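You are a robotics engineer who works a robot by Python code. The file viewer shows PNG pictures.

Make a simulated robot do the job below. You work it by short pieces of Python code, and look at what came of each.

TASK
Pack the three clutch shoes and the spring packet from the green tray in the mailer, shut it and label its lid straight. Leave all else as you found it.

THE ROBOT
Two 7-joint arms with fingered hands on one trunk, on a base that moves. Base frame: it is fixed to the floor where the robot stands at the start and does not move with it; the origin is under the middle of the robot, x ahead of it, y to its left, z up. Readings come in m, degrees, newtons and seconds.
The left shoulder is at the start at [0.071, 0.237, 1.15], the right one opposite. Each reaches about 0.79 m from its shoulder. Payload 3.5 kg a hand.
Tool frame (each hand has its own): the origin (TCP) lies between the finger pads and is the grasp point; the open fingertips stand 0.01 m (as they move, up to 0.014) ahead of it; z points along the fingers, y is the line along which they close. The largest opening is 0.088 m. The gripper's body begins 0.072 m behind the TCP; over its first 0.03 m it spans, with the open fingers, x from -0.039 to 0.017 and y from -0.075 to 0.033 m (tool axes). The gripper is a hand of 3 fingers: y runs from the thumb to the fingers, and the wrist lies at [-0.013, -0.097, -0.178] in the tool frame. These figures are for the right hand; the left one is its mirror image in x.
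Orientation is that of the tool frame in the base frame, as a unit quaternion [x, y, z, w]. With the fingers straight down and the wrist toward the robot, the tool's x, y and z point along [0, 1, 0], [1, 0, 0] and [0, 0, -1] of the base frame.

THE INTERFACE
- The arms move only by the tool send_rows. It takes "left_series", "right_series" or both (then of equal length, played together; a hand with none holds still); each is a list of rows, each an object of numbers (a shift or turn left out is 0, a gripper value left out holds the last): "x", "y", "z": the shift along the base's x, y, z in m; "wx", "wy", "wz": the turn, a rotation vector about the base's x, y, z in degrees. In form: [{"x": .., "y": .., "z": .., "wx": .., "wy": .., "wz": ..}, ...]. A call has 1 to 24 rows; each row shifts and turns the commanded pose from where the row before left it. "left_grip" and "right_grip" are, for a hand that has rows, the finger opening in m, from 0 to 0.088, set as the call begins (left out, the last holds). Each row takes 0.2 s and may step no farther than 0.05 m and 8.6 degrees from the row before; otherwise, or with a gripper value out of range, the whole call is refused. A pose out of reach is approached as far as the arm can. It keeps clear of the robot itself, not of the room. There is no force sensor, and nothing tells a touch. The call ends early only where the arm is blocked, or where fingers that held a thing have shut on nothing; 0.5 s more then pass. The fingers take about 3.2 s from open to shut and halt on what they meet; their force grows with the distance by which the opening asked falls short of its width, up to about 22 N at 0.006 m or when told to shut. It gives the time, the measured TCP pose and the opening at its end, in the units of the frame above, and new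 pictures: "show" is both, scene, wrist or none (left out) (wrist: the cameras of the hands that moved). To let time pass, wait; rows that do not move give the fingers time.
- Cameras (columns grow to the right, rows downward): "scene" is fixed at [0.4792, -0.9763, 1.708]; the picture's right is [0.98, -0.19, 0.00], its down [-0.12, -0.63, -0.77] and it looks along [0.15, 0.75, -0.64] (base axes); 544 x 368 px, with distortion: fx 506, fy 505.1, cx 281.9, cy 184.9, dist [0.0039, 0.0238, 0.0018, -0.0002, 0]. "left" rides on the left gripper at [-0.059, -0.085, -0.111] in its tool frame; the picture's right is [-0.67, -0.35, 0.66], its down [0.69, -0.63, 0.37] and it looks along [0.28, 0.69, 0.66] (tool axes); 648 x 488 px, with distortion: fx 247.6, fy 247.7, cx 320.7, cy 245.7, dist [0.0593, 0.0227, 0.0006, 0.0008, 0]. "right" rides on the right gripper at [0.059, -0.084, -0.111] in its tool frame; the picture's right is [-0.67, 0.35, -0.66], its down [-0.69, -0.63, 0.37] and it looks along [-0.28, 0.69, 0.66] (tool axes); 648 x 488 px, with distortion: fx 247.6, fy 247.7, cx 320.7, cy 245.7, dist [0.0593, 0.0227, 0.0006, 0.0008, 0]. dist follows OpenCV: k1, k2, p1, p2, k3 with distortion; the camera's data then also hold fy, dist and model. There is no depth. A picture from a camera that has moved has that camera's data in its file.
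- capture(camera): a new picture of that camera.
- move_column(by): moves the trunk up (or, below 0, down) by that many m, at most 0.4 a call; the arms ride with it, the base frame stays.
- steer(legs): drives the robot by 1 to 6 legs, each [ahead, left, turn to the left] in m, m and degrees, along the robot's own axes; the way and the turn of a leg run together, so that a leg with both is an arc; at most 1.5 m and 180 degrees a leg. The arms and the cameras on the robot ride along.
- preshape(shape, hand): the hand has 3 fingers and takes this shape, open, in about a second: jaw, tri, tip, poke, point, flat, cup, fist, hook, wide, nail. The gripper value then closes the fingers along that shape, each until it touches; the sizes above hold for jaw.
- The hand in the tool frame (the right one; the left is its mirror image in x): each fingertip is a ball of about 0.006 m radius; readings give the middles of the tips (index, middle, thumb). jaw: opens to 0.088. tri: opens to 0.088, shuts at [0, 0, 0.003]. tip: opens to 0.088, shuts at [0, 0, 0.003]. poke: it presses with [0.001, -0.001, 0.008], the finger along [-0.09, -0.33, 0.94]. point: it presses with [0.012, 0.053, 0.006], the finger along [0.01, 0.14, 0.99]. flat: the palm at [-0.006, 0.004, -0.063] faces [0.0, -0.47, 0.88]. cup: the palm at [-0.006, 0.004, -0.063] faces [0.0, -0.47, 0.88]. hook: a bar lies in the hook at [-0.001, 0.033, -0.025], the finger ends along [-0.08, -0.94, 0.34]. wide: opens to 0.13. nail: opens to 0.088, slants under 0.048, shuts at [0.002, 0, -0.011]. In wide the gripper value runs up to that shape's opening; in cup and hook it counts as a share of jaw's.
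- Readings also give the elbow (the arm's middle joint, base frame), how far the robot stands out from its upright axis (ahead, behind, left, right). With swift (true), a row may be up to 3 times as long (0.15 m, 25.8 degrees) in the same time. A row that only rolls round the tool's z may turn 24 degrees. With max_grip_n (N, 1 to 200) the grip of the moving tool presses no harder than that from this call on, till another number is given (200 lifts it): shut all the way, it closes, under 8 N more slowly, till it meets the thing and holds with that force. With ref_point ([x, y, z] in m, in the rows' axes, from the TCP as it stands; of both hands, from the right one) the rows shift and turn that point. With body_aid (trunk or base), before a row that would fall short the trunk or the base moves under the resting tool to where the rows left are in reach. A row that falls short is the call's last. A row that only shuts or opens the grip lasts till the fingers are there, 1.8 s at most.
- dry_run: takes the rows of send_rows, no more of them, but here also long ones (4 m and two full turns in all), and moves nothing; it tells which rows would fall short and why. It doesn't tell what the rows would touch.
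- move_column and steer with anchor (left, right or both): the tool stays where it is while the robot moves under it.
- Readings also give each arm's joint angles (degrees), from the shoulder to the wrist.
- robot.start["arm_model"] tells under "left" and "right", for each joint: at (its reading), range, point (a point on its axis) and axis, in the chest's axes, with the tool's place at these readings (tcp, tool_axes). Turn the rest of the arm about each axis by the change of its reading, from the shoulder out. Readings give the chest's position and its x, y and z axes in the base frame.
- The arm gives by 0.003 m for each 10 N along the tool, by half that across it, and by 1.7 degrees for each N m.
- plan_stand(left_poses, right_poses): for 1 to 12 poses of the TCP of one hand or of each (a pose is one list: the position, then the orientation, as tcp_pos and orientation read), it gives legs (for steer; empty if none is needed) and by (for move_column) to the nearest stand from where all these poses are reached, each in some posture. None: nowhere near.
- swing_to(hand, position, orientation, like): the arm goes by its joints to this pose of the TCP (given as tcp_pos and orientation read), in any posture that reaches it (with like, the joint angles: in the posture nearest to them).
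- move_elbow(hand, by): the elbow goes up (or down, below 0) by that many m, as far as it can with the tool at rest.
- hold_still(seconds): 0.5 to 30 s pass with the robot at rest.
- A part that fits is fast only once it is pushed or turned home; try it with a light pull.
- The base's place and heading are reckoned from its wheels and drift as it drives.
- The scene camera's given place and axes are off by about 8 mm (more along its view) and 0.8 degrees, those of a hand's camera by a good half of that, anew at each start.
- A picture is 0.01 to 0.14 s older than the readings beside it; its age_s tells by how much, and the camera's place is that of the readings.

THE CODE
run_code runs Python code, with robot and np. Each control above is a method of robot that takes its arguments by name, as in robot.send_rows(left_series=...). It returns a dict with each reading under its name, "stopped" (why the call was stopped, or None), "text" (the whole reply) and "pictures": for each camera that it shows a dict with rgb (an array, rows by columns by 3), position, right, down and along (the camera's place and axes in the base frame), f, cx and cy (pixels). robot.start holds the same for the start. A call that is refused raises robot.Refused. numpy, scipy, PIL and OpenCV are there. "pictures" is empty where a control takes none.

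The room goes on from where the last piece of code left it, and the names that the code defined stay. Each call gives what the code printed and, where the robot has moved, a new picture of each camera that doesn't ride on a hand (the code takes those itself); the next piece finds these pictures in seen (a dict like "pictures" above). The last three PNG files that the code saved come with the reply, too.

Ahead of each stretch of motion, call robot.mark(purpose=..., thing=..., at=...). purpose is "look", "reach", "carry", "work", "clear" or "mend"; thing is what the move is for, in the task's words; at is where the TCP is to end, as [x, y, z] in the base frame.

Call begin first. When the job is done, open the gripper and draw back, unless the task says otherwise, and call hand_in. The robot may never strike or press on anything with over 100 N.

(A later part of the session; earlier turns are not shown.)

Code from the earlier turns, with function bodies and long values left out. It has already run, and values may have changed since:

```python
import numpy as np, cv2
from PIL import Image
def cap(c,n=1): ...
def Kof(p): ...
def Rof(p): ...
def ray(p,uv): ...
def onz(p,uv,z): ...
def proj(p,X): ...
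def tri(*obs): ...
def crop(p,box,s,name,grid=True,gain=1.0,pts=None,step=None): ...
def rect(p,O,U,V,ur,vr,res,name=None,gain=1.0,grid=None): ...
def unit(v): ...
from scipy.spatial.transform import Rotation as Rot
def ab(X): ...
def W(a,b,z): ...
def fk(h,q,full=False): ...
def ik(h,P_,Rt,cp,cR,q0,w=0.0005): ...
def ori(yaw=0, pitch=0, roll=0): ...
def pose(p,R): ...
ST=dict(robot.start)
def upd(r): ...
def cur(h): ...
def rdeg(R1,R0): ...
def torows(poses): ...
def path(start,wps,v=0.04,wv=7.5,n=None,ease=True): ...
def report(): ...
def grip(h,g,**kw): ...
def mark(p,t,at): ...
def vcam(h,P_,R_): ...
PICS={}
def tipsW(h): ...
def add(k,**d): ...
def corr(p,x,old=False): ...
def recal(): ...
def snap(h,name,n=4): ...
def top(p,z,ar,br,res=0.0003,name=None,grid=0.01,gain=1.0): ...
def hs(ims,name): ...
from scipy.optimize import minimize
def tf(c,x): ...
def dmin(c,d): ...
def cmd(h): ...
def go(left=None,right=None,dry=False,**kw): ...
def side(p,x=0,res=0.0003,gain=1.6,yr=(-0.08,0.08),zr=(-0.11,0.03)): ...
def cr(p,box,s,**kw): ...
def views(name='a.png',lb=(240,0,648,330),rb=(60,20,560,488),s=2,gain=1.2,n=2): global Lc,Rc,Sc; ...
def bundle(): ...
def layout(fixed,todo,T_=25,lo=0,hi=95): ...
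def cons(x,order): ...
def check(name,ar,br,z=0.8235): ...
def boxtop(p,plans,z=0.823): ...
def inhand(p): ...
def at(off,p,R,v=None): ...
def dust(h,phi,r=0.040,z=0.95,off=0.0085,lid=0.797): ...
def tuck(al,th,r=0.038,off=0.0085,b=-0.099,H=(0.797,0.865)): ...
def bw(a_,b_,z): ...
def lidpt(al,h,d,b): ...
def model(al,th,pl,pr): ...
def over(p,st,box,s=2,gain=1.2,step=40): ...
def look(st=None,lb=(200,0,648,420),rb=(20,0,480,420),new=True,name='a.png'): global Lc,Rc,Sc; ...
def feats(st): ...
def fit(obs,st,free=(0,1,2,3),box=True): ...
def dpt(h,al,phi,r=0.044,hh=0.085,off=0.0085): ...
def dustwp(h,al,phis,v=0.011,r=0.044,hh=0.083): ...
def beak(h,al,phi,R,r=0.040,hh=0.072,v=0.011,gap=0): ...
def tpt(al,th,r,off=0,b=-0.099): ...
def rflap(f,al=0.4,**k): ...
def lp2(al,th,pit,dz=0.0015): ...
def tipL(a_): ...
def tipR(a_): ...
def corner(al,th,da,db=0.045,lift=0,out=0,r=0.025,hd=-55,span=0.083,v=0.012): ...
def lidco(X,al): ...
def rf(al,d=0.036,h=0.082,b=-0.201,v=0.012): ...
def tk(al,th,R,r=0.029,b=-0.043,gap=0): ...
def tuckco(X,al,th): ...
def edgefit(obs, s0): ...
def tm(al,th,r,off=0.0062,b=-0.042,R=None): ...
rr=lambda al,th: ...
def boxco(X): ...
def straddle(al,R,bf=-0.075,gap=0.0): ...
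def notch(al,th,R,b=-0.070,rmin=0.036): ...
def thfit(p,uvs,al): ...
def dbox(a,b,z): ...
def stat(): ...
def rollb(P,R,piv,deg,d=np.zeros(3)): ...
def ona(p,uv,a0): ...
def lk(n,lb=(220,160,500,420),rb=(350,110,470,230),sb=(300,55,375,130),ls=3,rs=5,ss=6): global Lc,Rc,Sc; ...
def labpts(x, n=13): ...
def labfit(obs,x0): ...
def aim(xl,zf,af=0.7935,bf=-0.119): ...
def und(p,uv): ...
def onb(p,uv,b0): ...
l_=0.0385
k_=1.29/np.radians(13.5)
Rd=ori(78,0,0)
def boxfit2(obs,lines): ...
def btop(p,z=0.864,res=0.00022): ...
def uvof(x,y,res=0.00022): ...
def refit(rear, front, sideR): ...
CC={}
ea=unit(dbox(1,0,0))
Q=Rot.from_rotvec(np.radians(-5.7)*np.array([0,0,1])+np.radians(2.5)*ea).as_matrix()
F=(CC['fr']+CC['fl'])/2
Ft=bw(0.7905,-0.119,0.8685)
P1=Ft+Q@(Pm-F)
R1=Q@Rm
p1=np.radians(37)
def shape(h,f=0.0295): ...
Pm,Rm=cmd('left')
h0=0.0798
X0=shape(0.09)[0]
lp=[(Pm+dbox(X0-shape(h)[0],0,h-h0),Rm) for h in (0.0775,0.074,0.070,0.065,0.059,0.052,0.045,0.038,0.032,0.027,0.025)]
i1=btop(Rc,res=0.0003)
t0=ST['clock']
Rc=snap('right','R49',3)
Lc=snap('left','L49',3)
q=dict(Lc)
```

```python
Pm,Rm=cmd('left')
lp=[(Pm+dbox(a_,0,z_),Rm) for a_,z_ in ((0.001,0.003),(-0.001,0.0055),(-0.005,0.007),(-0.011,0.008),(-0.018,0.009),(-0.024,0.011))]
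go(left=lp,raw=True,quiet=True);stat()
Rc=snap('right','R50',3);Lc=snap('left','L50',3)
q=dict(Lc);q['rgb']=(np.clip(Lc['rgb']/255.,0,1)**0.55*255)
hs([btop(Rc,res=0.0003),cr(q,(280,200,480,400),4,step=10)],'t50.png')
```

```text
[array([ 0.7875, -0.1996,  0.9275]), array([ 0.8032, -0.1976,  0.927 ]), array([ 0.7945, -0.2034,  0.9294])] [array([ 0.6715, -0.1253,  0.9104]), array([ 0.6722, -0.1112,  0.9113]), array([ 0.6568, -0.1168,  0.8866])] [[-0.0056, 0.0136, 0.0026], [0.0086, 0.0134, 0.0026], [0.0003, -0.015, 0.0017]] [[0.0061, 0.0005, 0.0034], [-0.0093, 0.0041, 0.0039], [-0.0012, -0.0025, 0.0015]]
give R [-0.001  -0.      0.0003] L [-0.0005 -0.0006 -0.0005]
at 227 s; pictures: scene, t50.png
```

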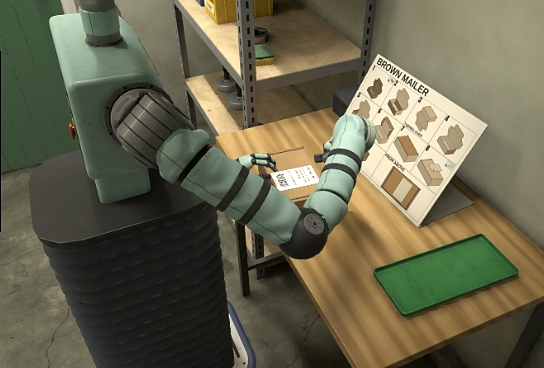

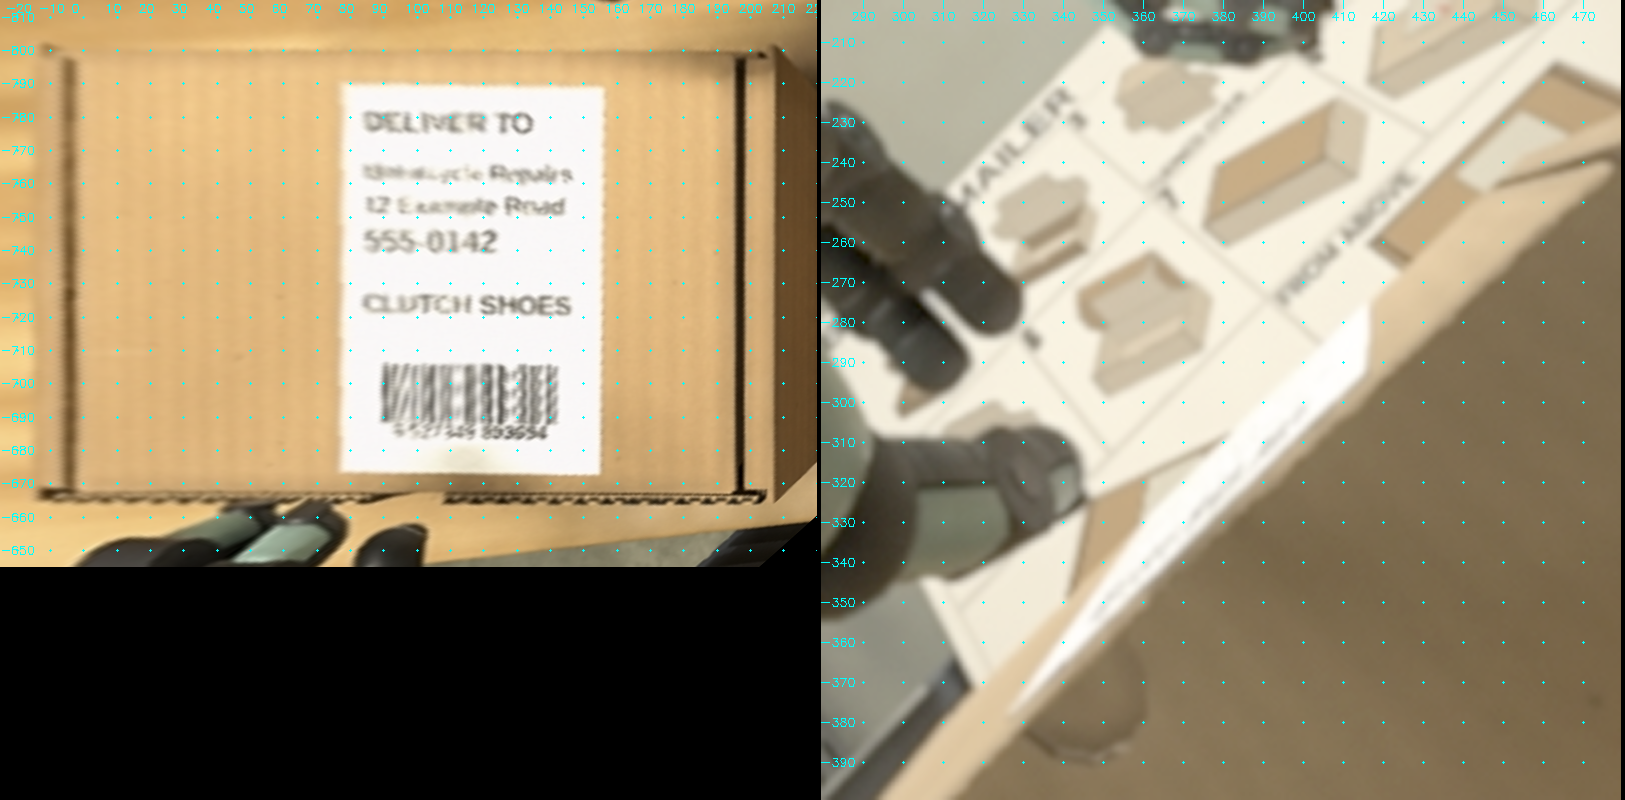

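```python
Pend=W(0.62,0.11,0.955);Rend=ori(-30,48,0)
wl=[(W(0.62,-0.06,0.925),ori(-14,56,3)),(Pend,Rend)]
wr=[(bw(0.778,-0.135,0.905),Rd),(bw(0.771,-0.117,0.882),Rd,0.012)]
import io,contextlib
buf=io.StringIO()
with contextlib.redirect_stdout(buf): go(left=wl,right=wr,dry=True,v=0.03)
print(buf.getvalue())
if 'every row is in reach' in buf.getvalue():
    mark('reach','label',wr[-1][0])
    go(left=wl,right=wr,v=0.03,left_grip=0.06,quiet=True)
    mark('work','label',bw(0.771,-0.117,0.8712))
    go(right=[(bw(0.771,-0.117,z),Rd) for z in (0.876,0.873,0.8712)],raw=True,quiet=True);stat()
    Rc=snap('right','R51',3);Lc=snap('left','L51',3)
    hs([btop(Rc,res=0.0003),cr(Lc,(300,60,648,400),3,step=20)],'t51.png')
```

```text
10 rows; every row is in reach
left fingertips at the last pose, as now bent (base frame): [[0.588, 0.238, 0.963], [0.593, 0.252, 0.963], [0.571, 0.249, 0.943]]
right fingertips at the last pose, as now bent (base frame): [[0.749, 0.038, 0.878], [0.764, 0.041, 0.878], [0.757, 0.034, 0.88]]

[array([ 0.765 , -0.1139,  0.8718]), array([ 0.7808, -0.1126,  0.8715]), array([ 0.7729, -0.1189,  0.8745])] [array([0.6416, 0.0957, 0.9784]), array([0.6474, 0.1099, 0.9784]), array([0.5982, 0.1207, 0.9247])] [[-0.0058, 0.0359, 0.0031], [0.0095, 0.0357, 0.0028], [-0.0004, -0.0373, 0.0021]] [[0.0061, 0.0005, 0.0034], [-0.0095, 0.0033, 0.0038], [-0.0023, -0.0037, 0.0007]]
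give R [0.0001 0.002  0.0043] L [-0.0009 -0.0004 -0.0009]
at 231 s; pictures: scene, t51.png
```

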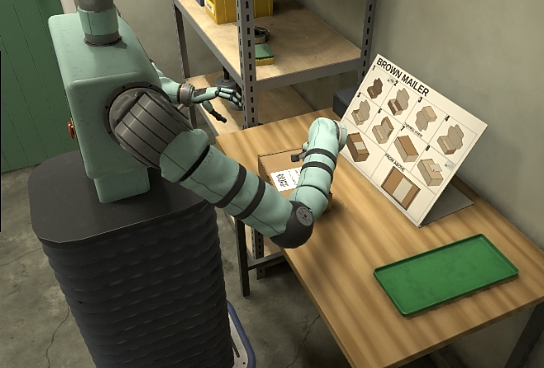

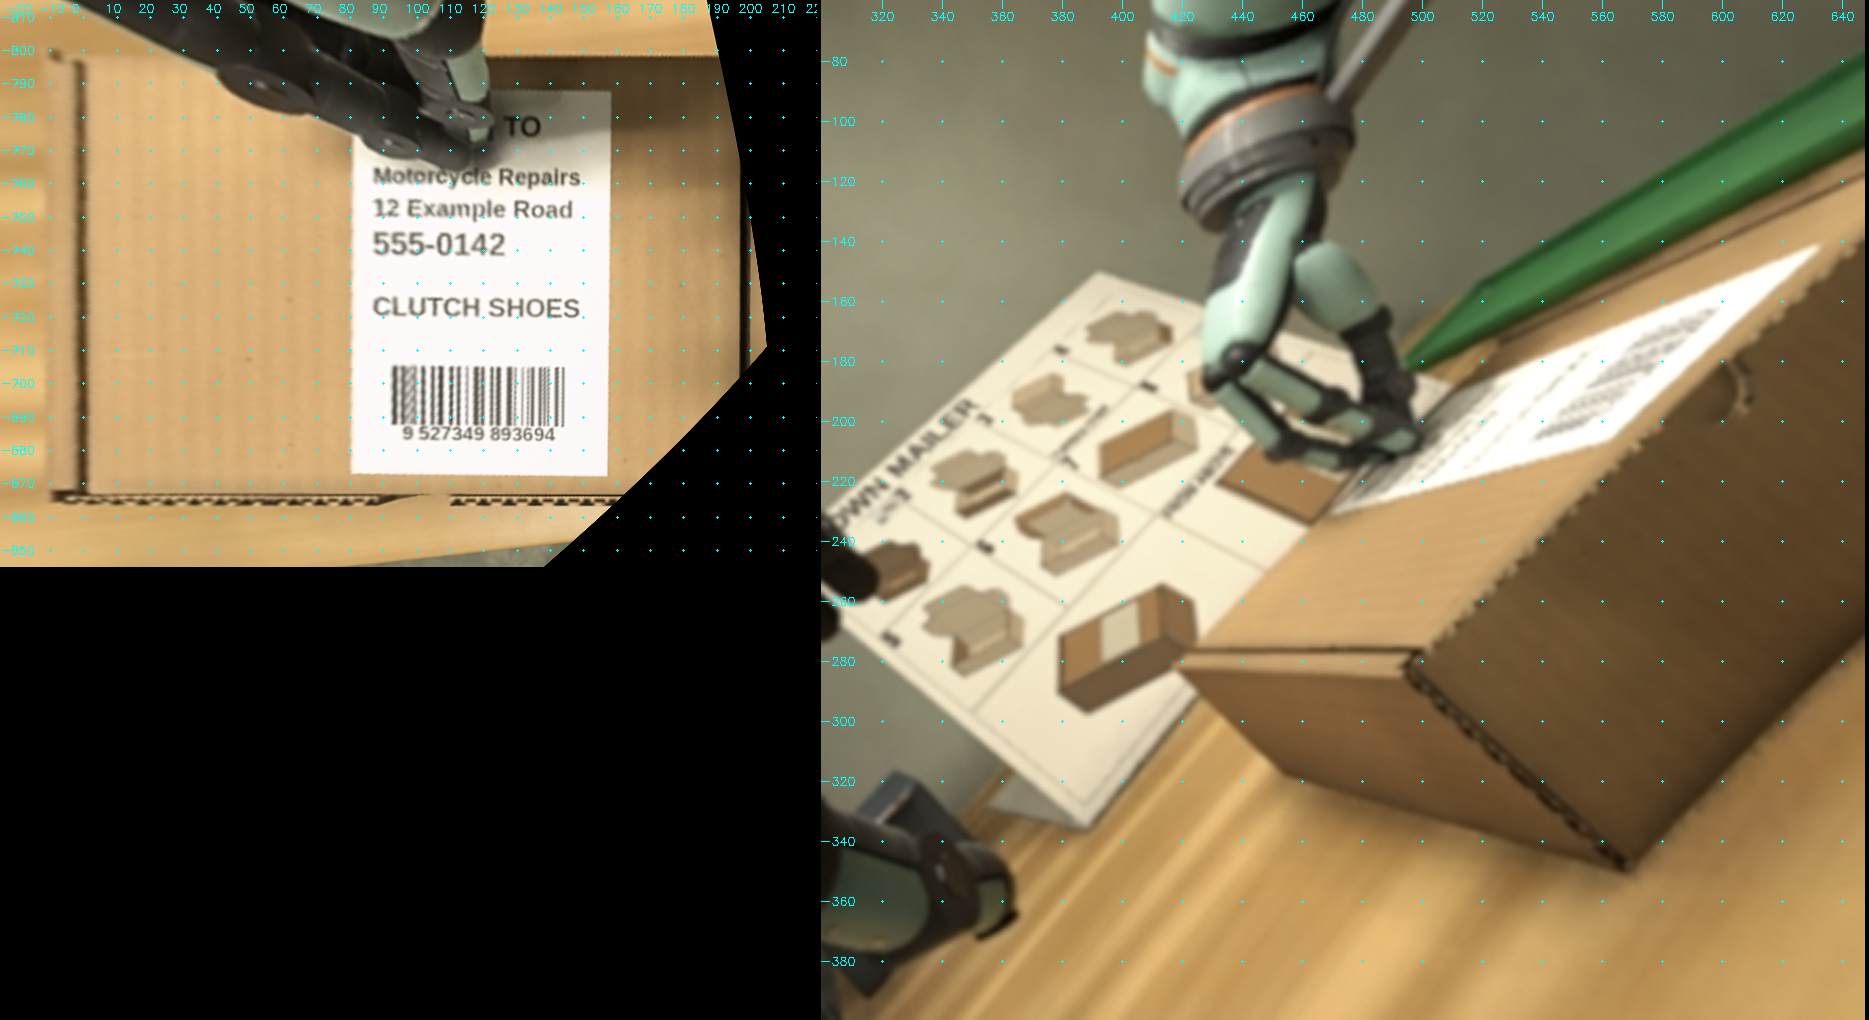

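```python
def dab(a0,a1,z1):
    pts=[(a0,0.882),((a0+a1)/2,0.886),(a1,0.882),(a1,0.876),(a1,z1+0.002),(a1,z1)]
    mark('work','label',bw(a1,-0.117,z1))
    go(right=[(bw(a_,-0.117,z_),Rd) for a_,z_ in pts],raw=True,quiet=True)
    print(np.round([boxco(x) for x in tipsW('right')],4),cur('right')[0]-cmd('right')[0],ST['stopped'])
dab(0.771,0.732,0.8712)
dab(0.732,0.692,0.8705)
Rc=snap('right','R52',3);Lc=snap('left','L52',3)
hs([cr(Rc,(60,40,500,460),2,step=20),cr(Lc,(300,60,648,400),3,step=20)],'t52.png')
```

```text
[[ 0.7269 -0.1155  0.8698]
 [ 0.7419 -0.1157  0.8717]
 [ 0.7348 -0.1205  0.8725]] [0.0006 0.0004 0.0024] None
[[ 0.6851 -0.1149  0.869 ]
 [ 0.7001 -0.1139  0.8691]
 [ 0.693  -0.1199  0.8717]] [-0.0009  0.001   0.0017] None
at 234 s; pictures: scene, t52.png
```

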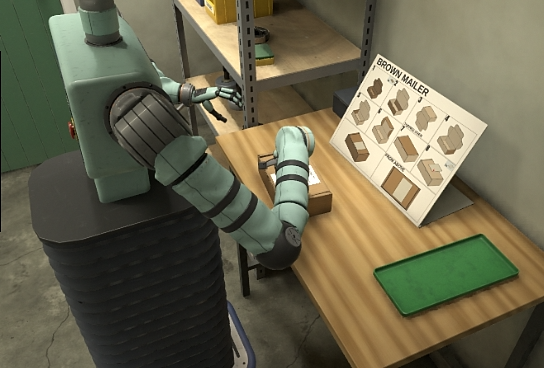

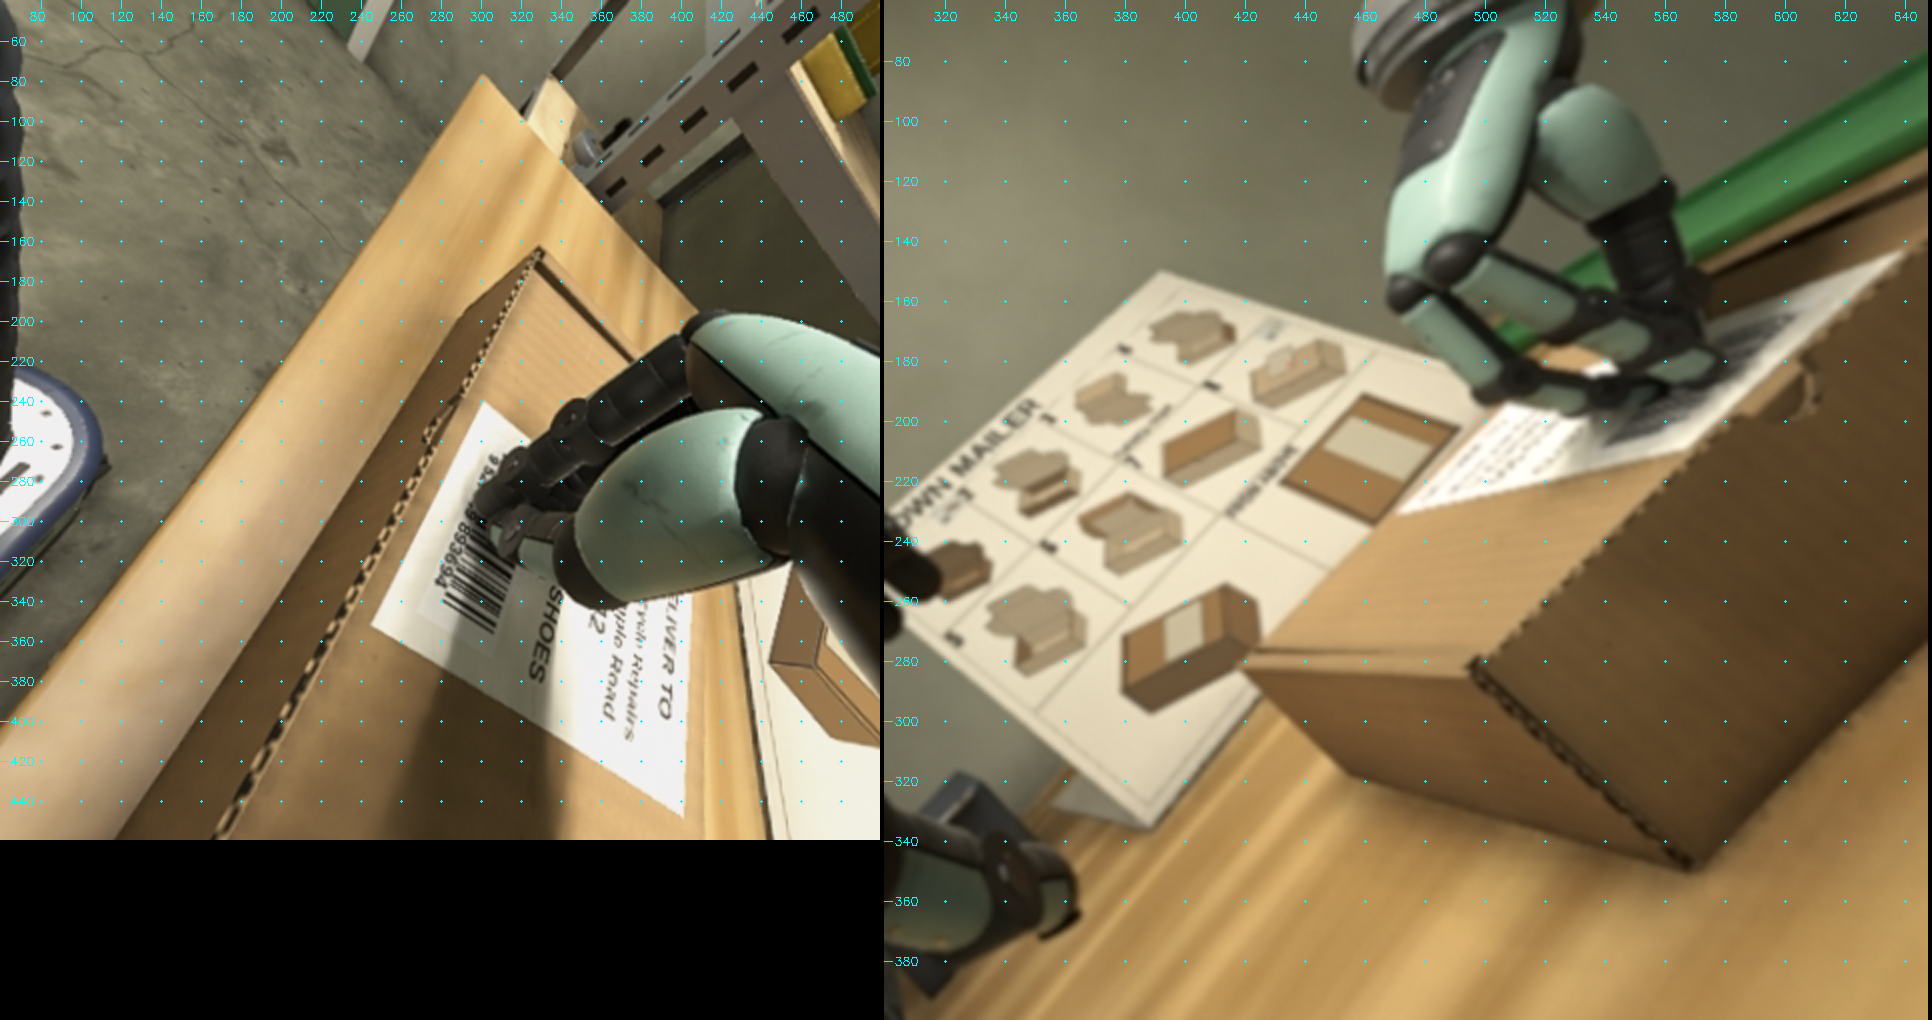

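```python
Pe=W(0.68,-0.35,0.975);Re=ori(65,5,5)
wr=[(bw(0.692,-0.119,0.905),Rd,0.02),(W(0.67,-0.22,0.955),ori(72,2,2)),(Pe,Re)]
buf=io.StringIO()
with contextlib.redirect_stdout(buf): go(right=wr,dry=True,v=0.035)
print(buf.getvalue())
if 'every row is in reach' in buf.getvalue():
    mark('clear','mailer',Pe)
    go(right=wr,v=0.035,right_grip=0.06)
    upd(robot.hold_still(seconds=2))
    Rc=snap('right','R53',4);Lc=snap('left','L53',4);Sc=snap('scene','S53',8)
    hs([btop(Rc,res=0.0003),cr(Lc,(300,60,648,400),3,step=20)],'t53.png')
    hs([cr(PICS['S0'],(180,0,544,368),2,step=40),cr(Sc,(180,0,544,368),2,step=40)],'s53.png')
    Image.fromarray(Rc['rgb'].astype(np.uint8)).resize((1296,976),Image.LANCZOS).save('r53.png')
```

```text
10 rows; every row is in reach
right fingertips at the last pose, as now bent (base frame): [[0.735, -0.186, 0.973], [0.75, -0.187, 0.972], [0.742, -0.192, 0.973]]

left [0.6189 0.109  0.9544] yaw,pitch,roll [-29.9  47.9   0. ] open 0.0589 [4.6, 79.8, -62.0, 135.7, -68.5, -50.4, 139.7] elbow [0.35  0.438 1.159]
right [ 0.6796 -0.3499  0.9738] yaw,pitch,roll [65.1  4.9  4.9] open 0.0634 [14.6, 67.6, -16.4, 116.7, 114.6, -72.5, -12.9] elbow [ 0.406 -0.605  1.124]
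stopped None t 236.9
at 239 s; pictures: scene, t53.png, s53.png, r53.png
```

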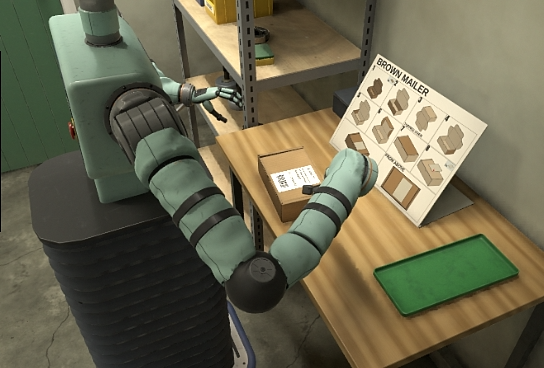

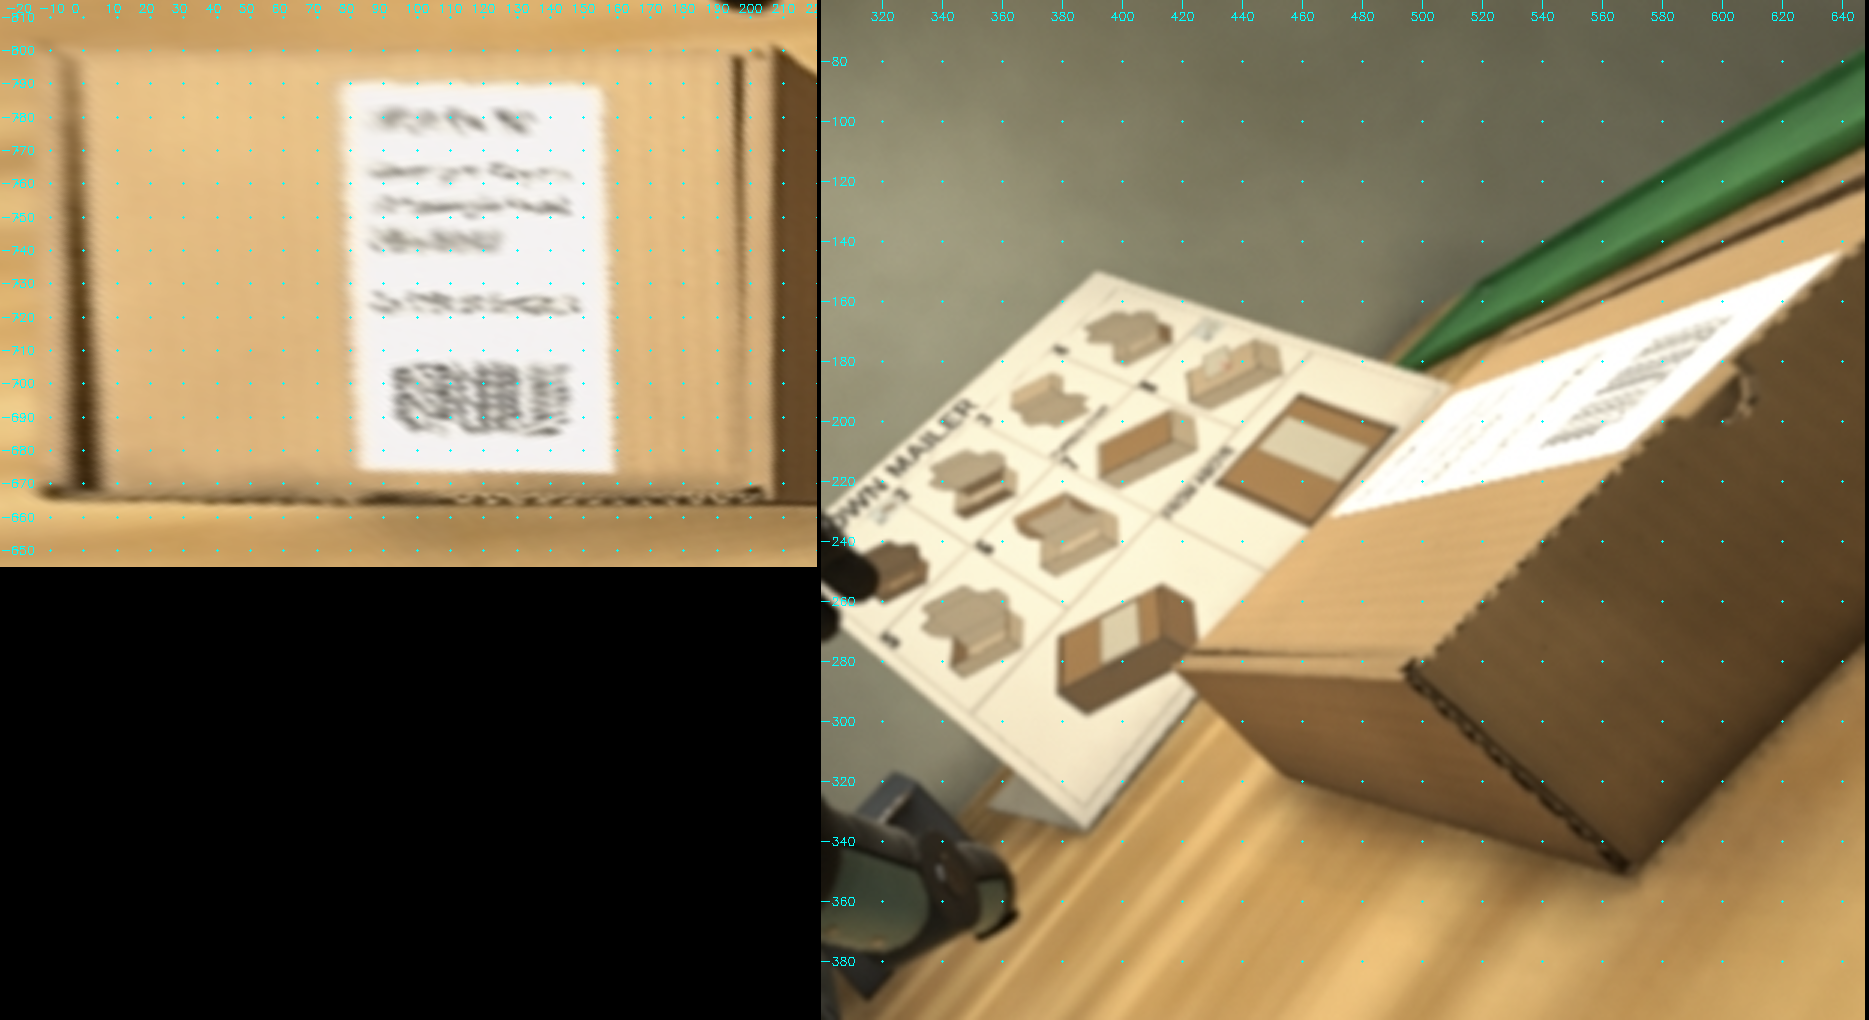

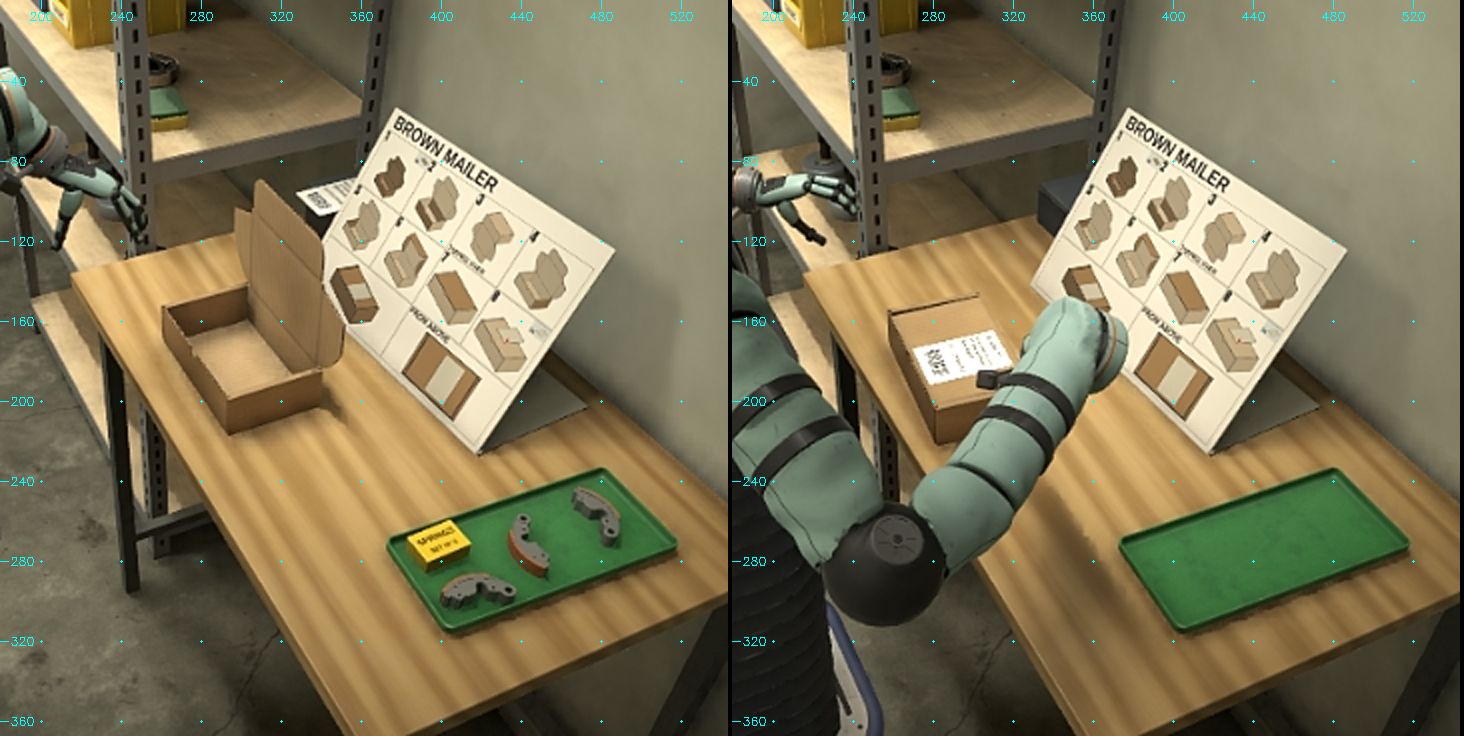

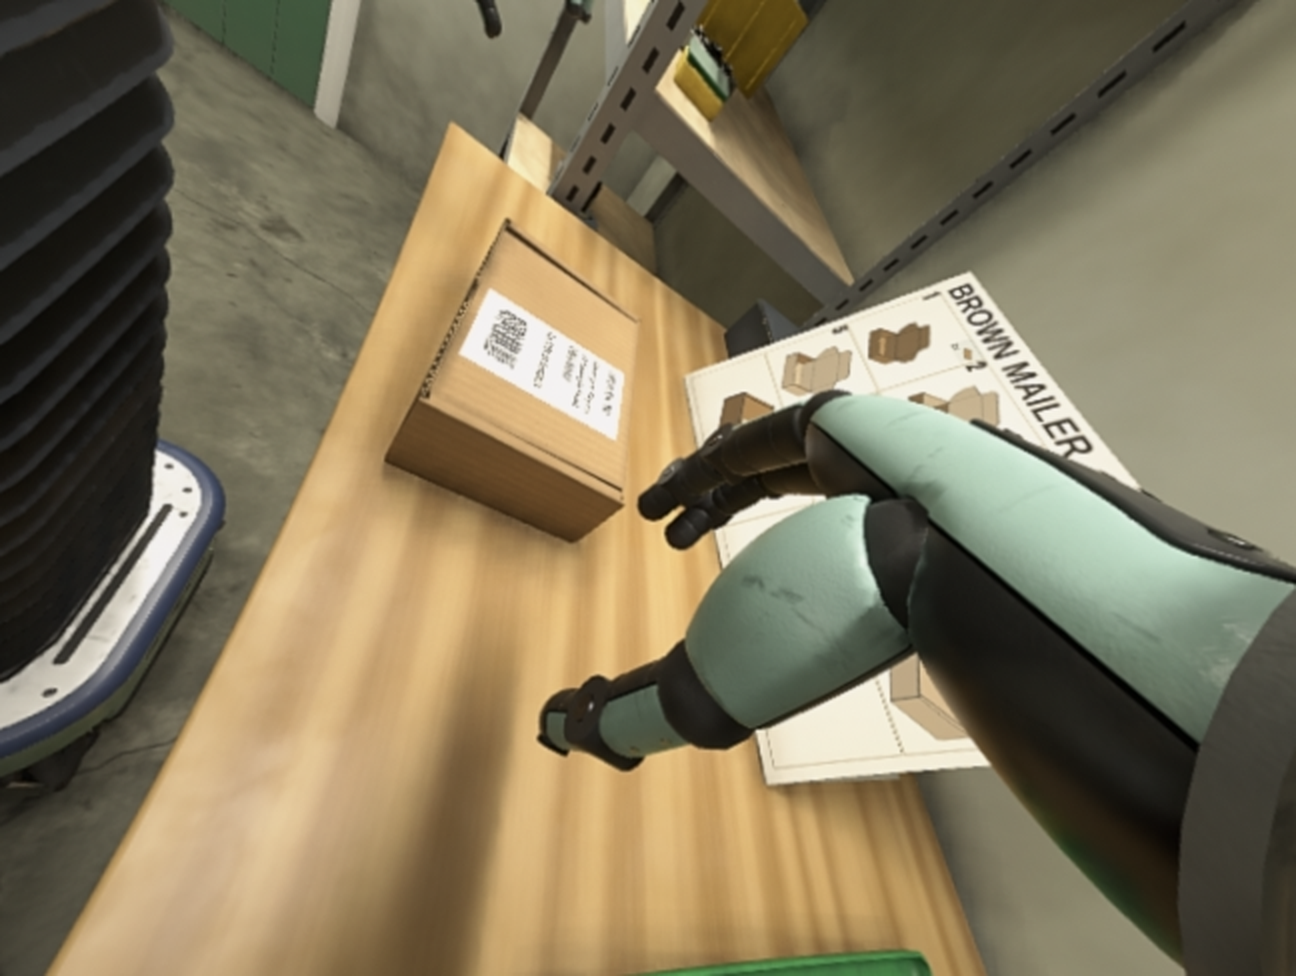

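Request:
hand_in()

```text
Handed in.
```

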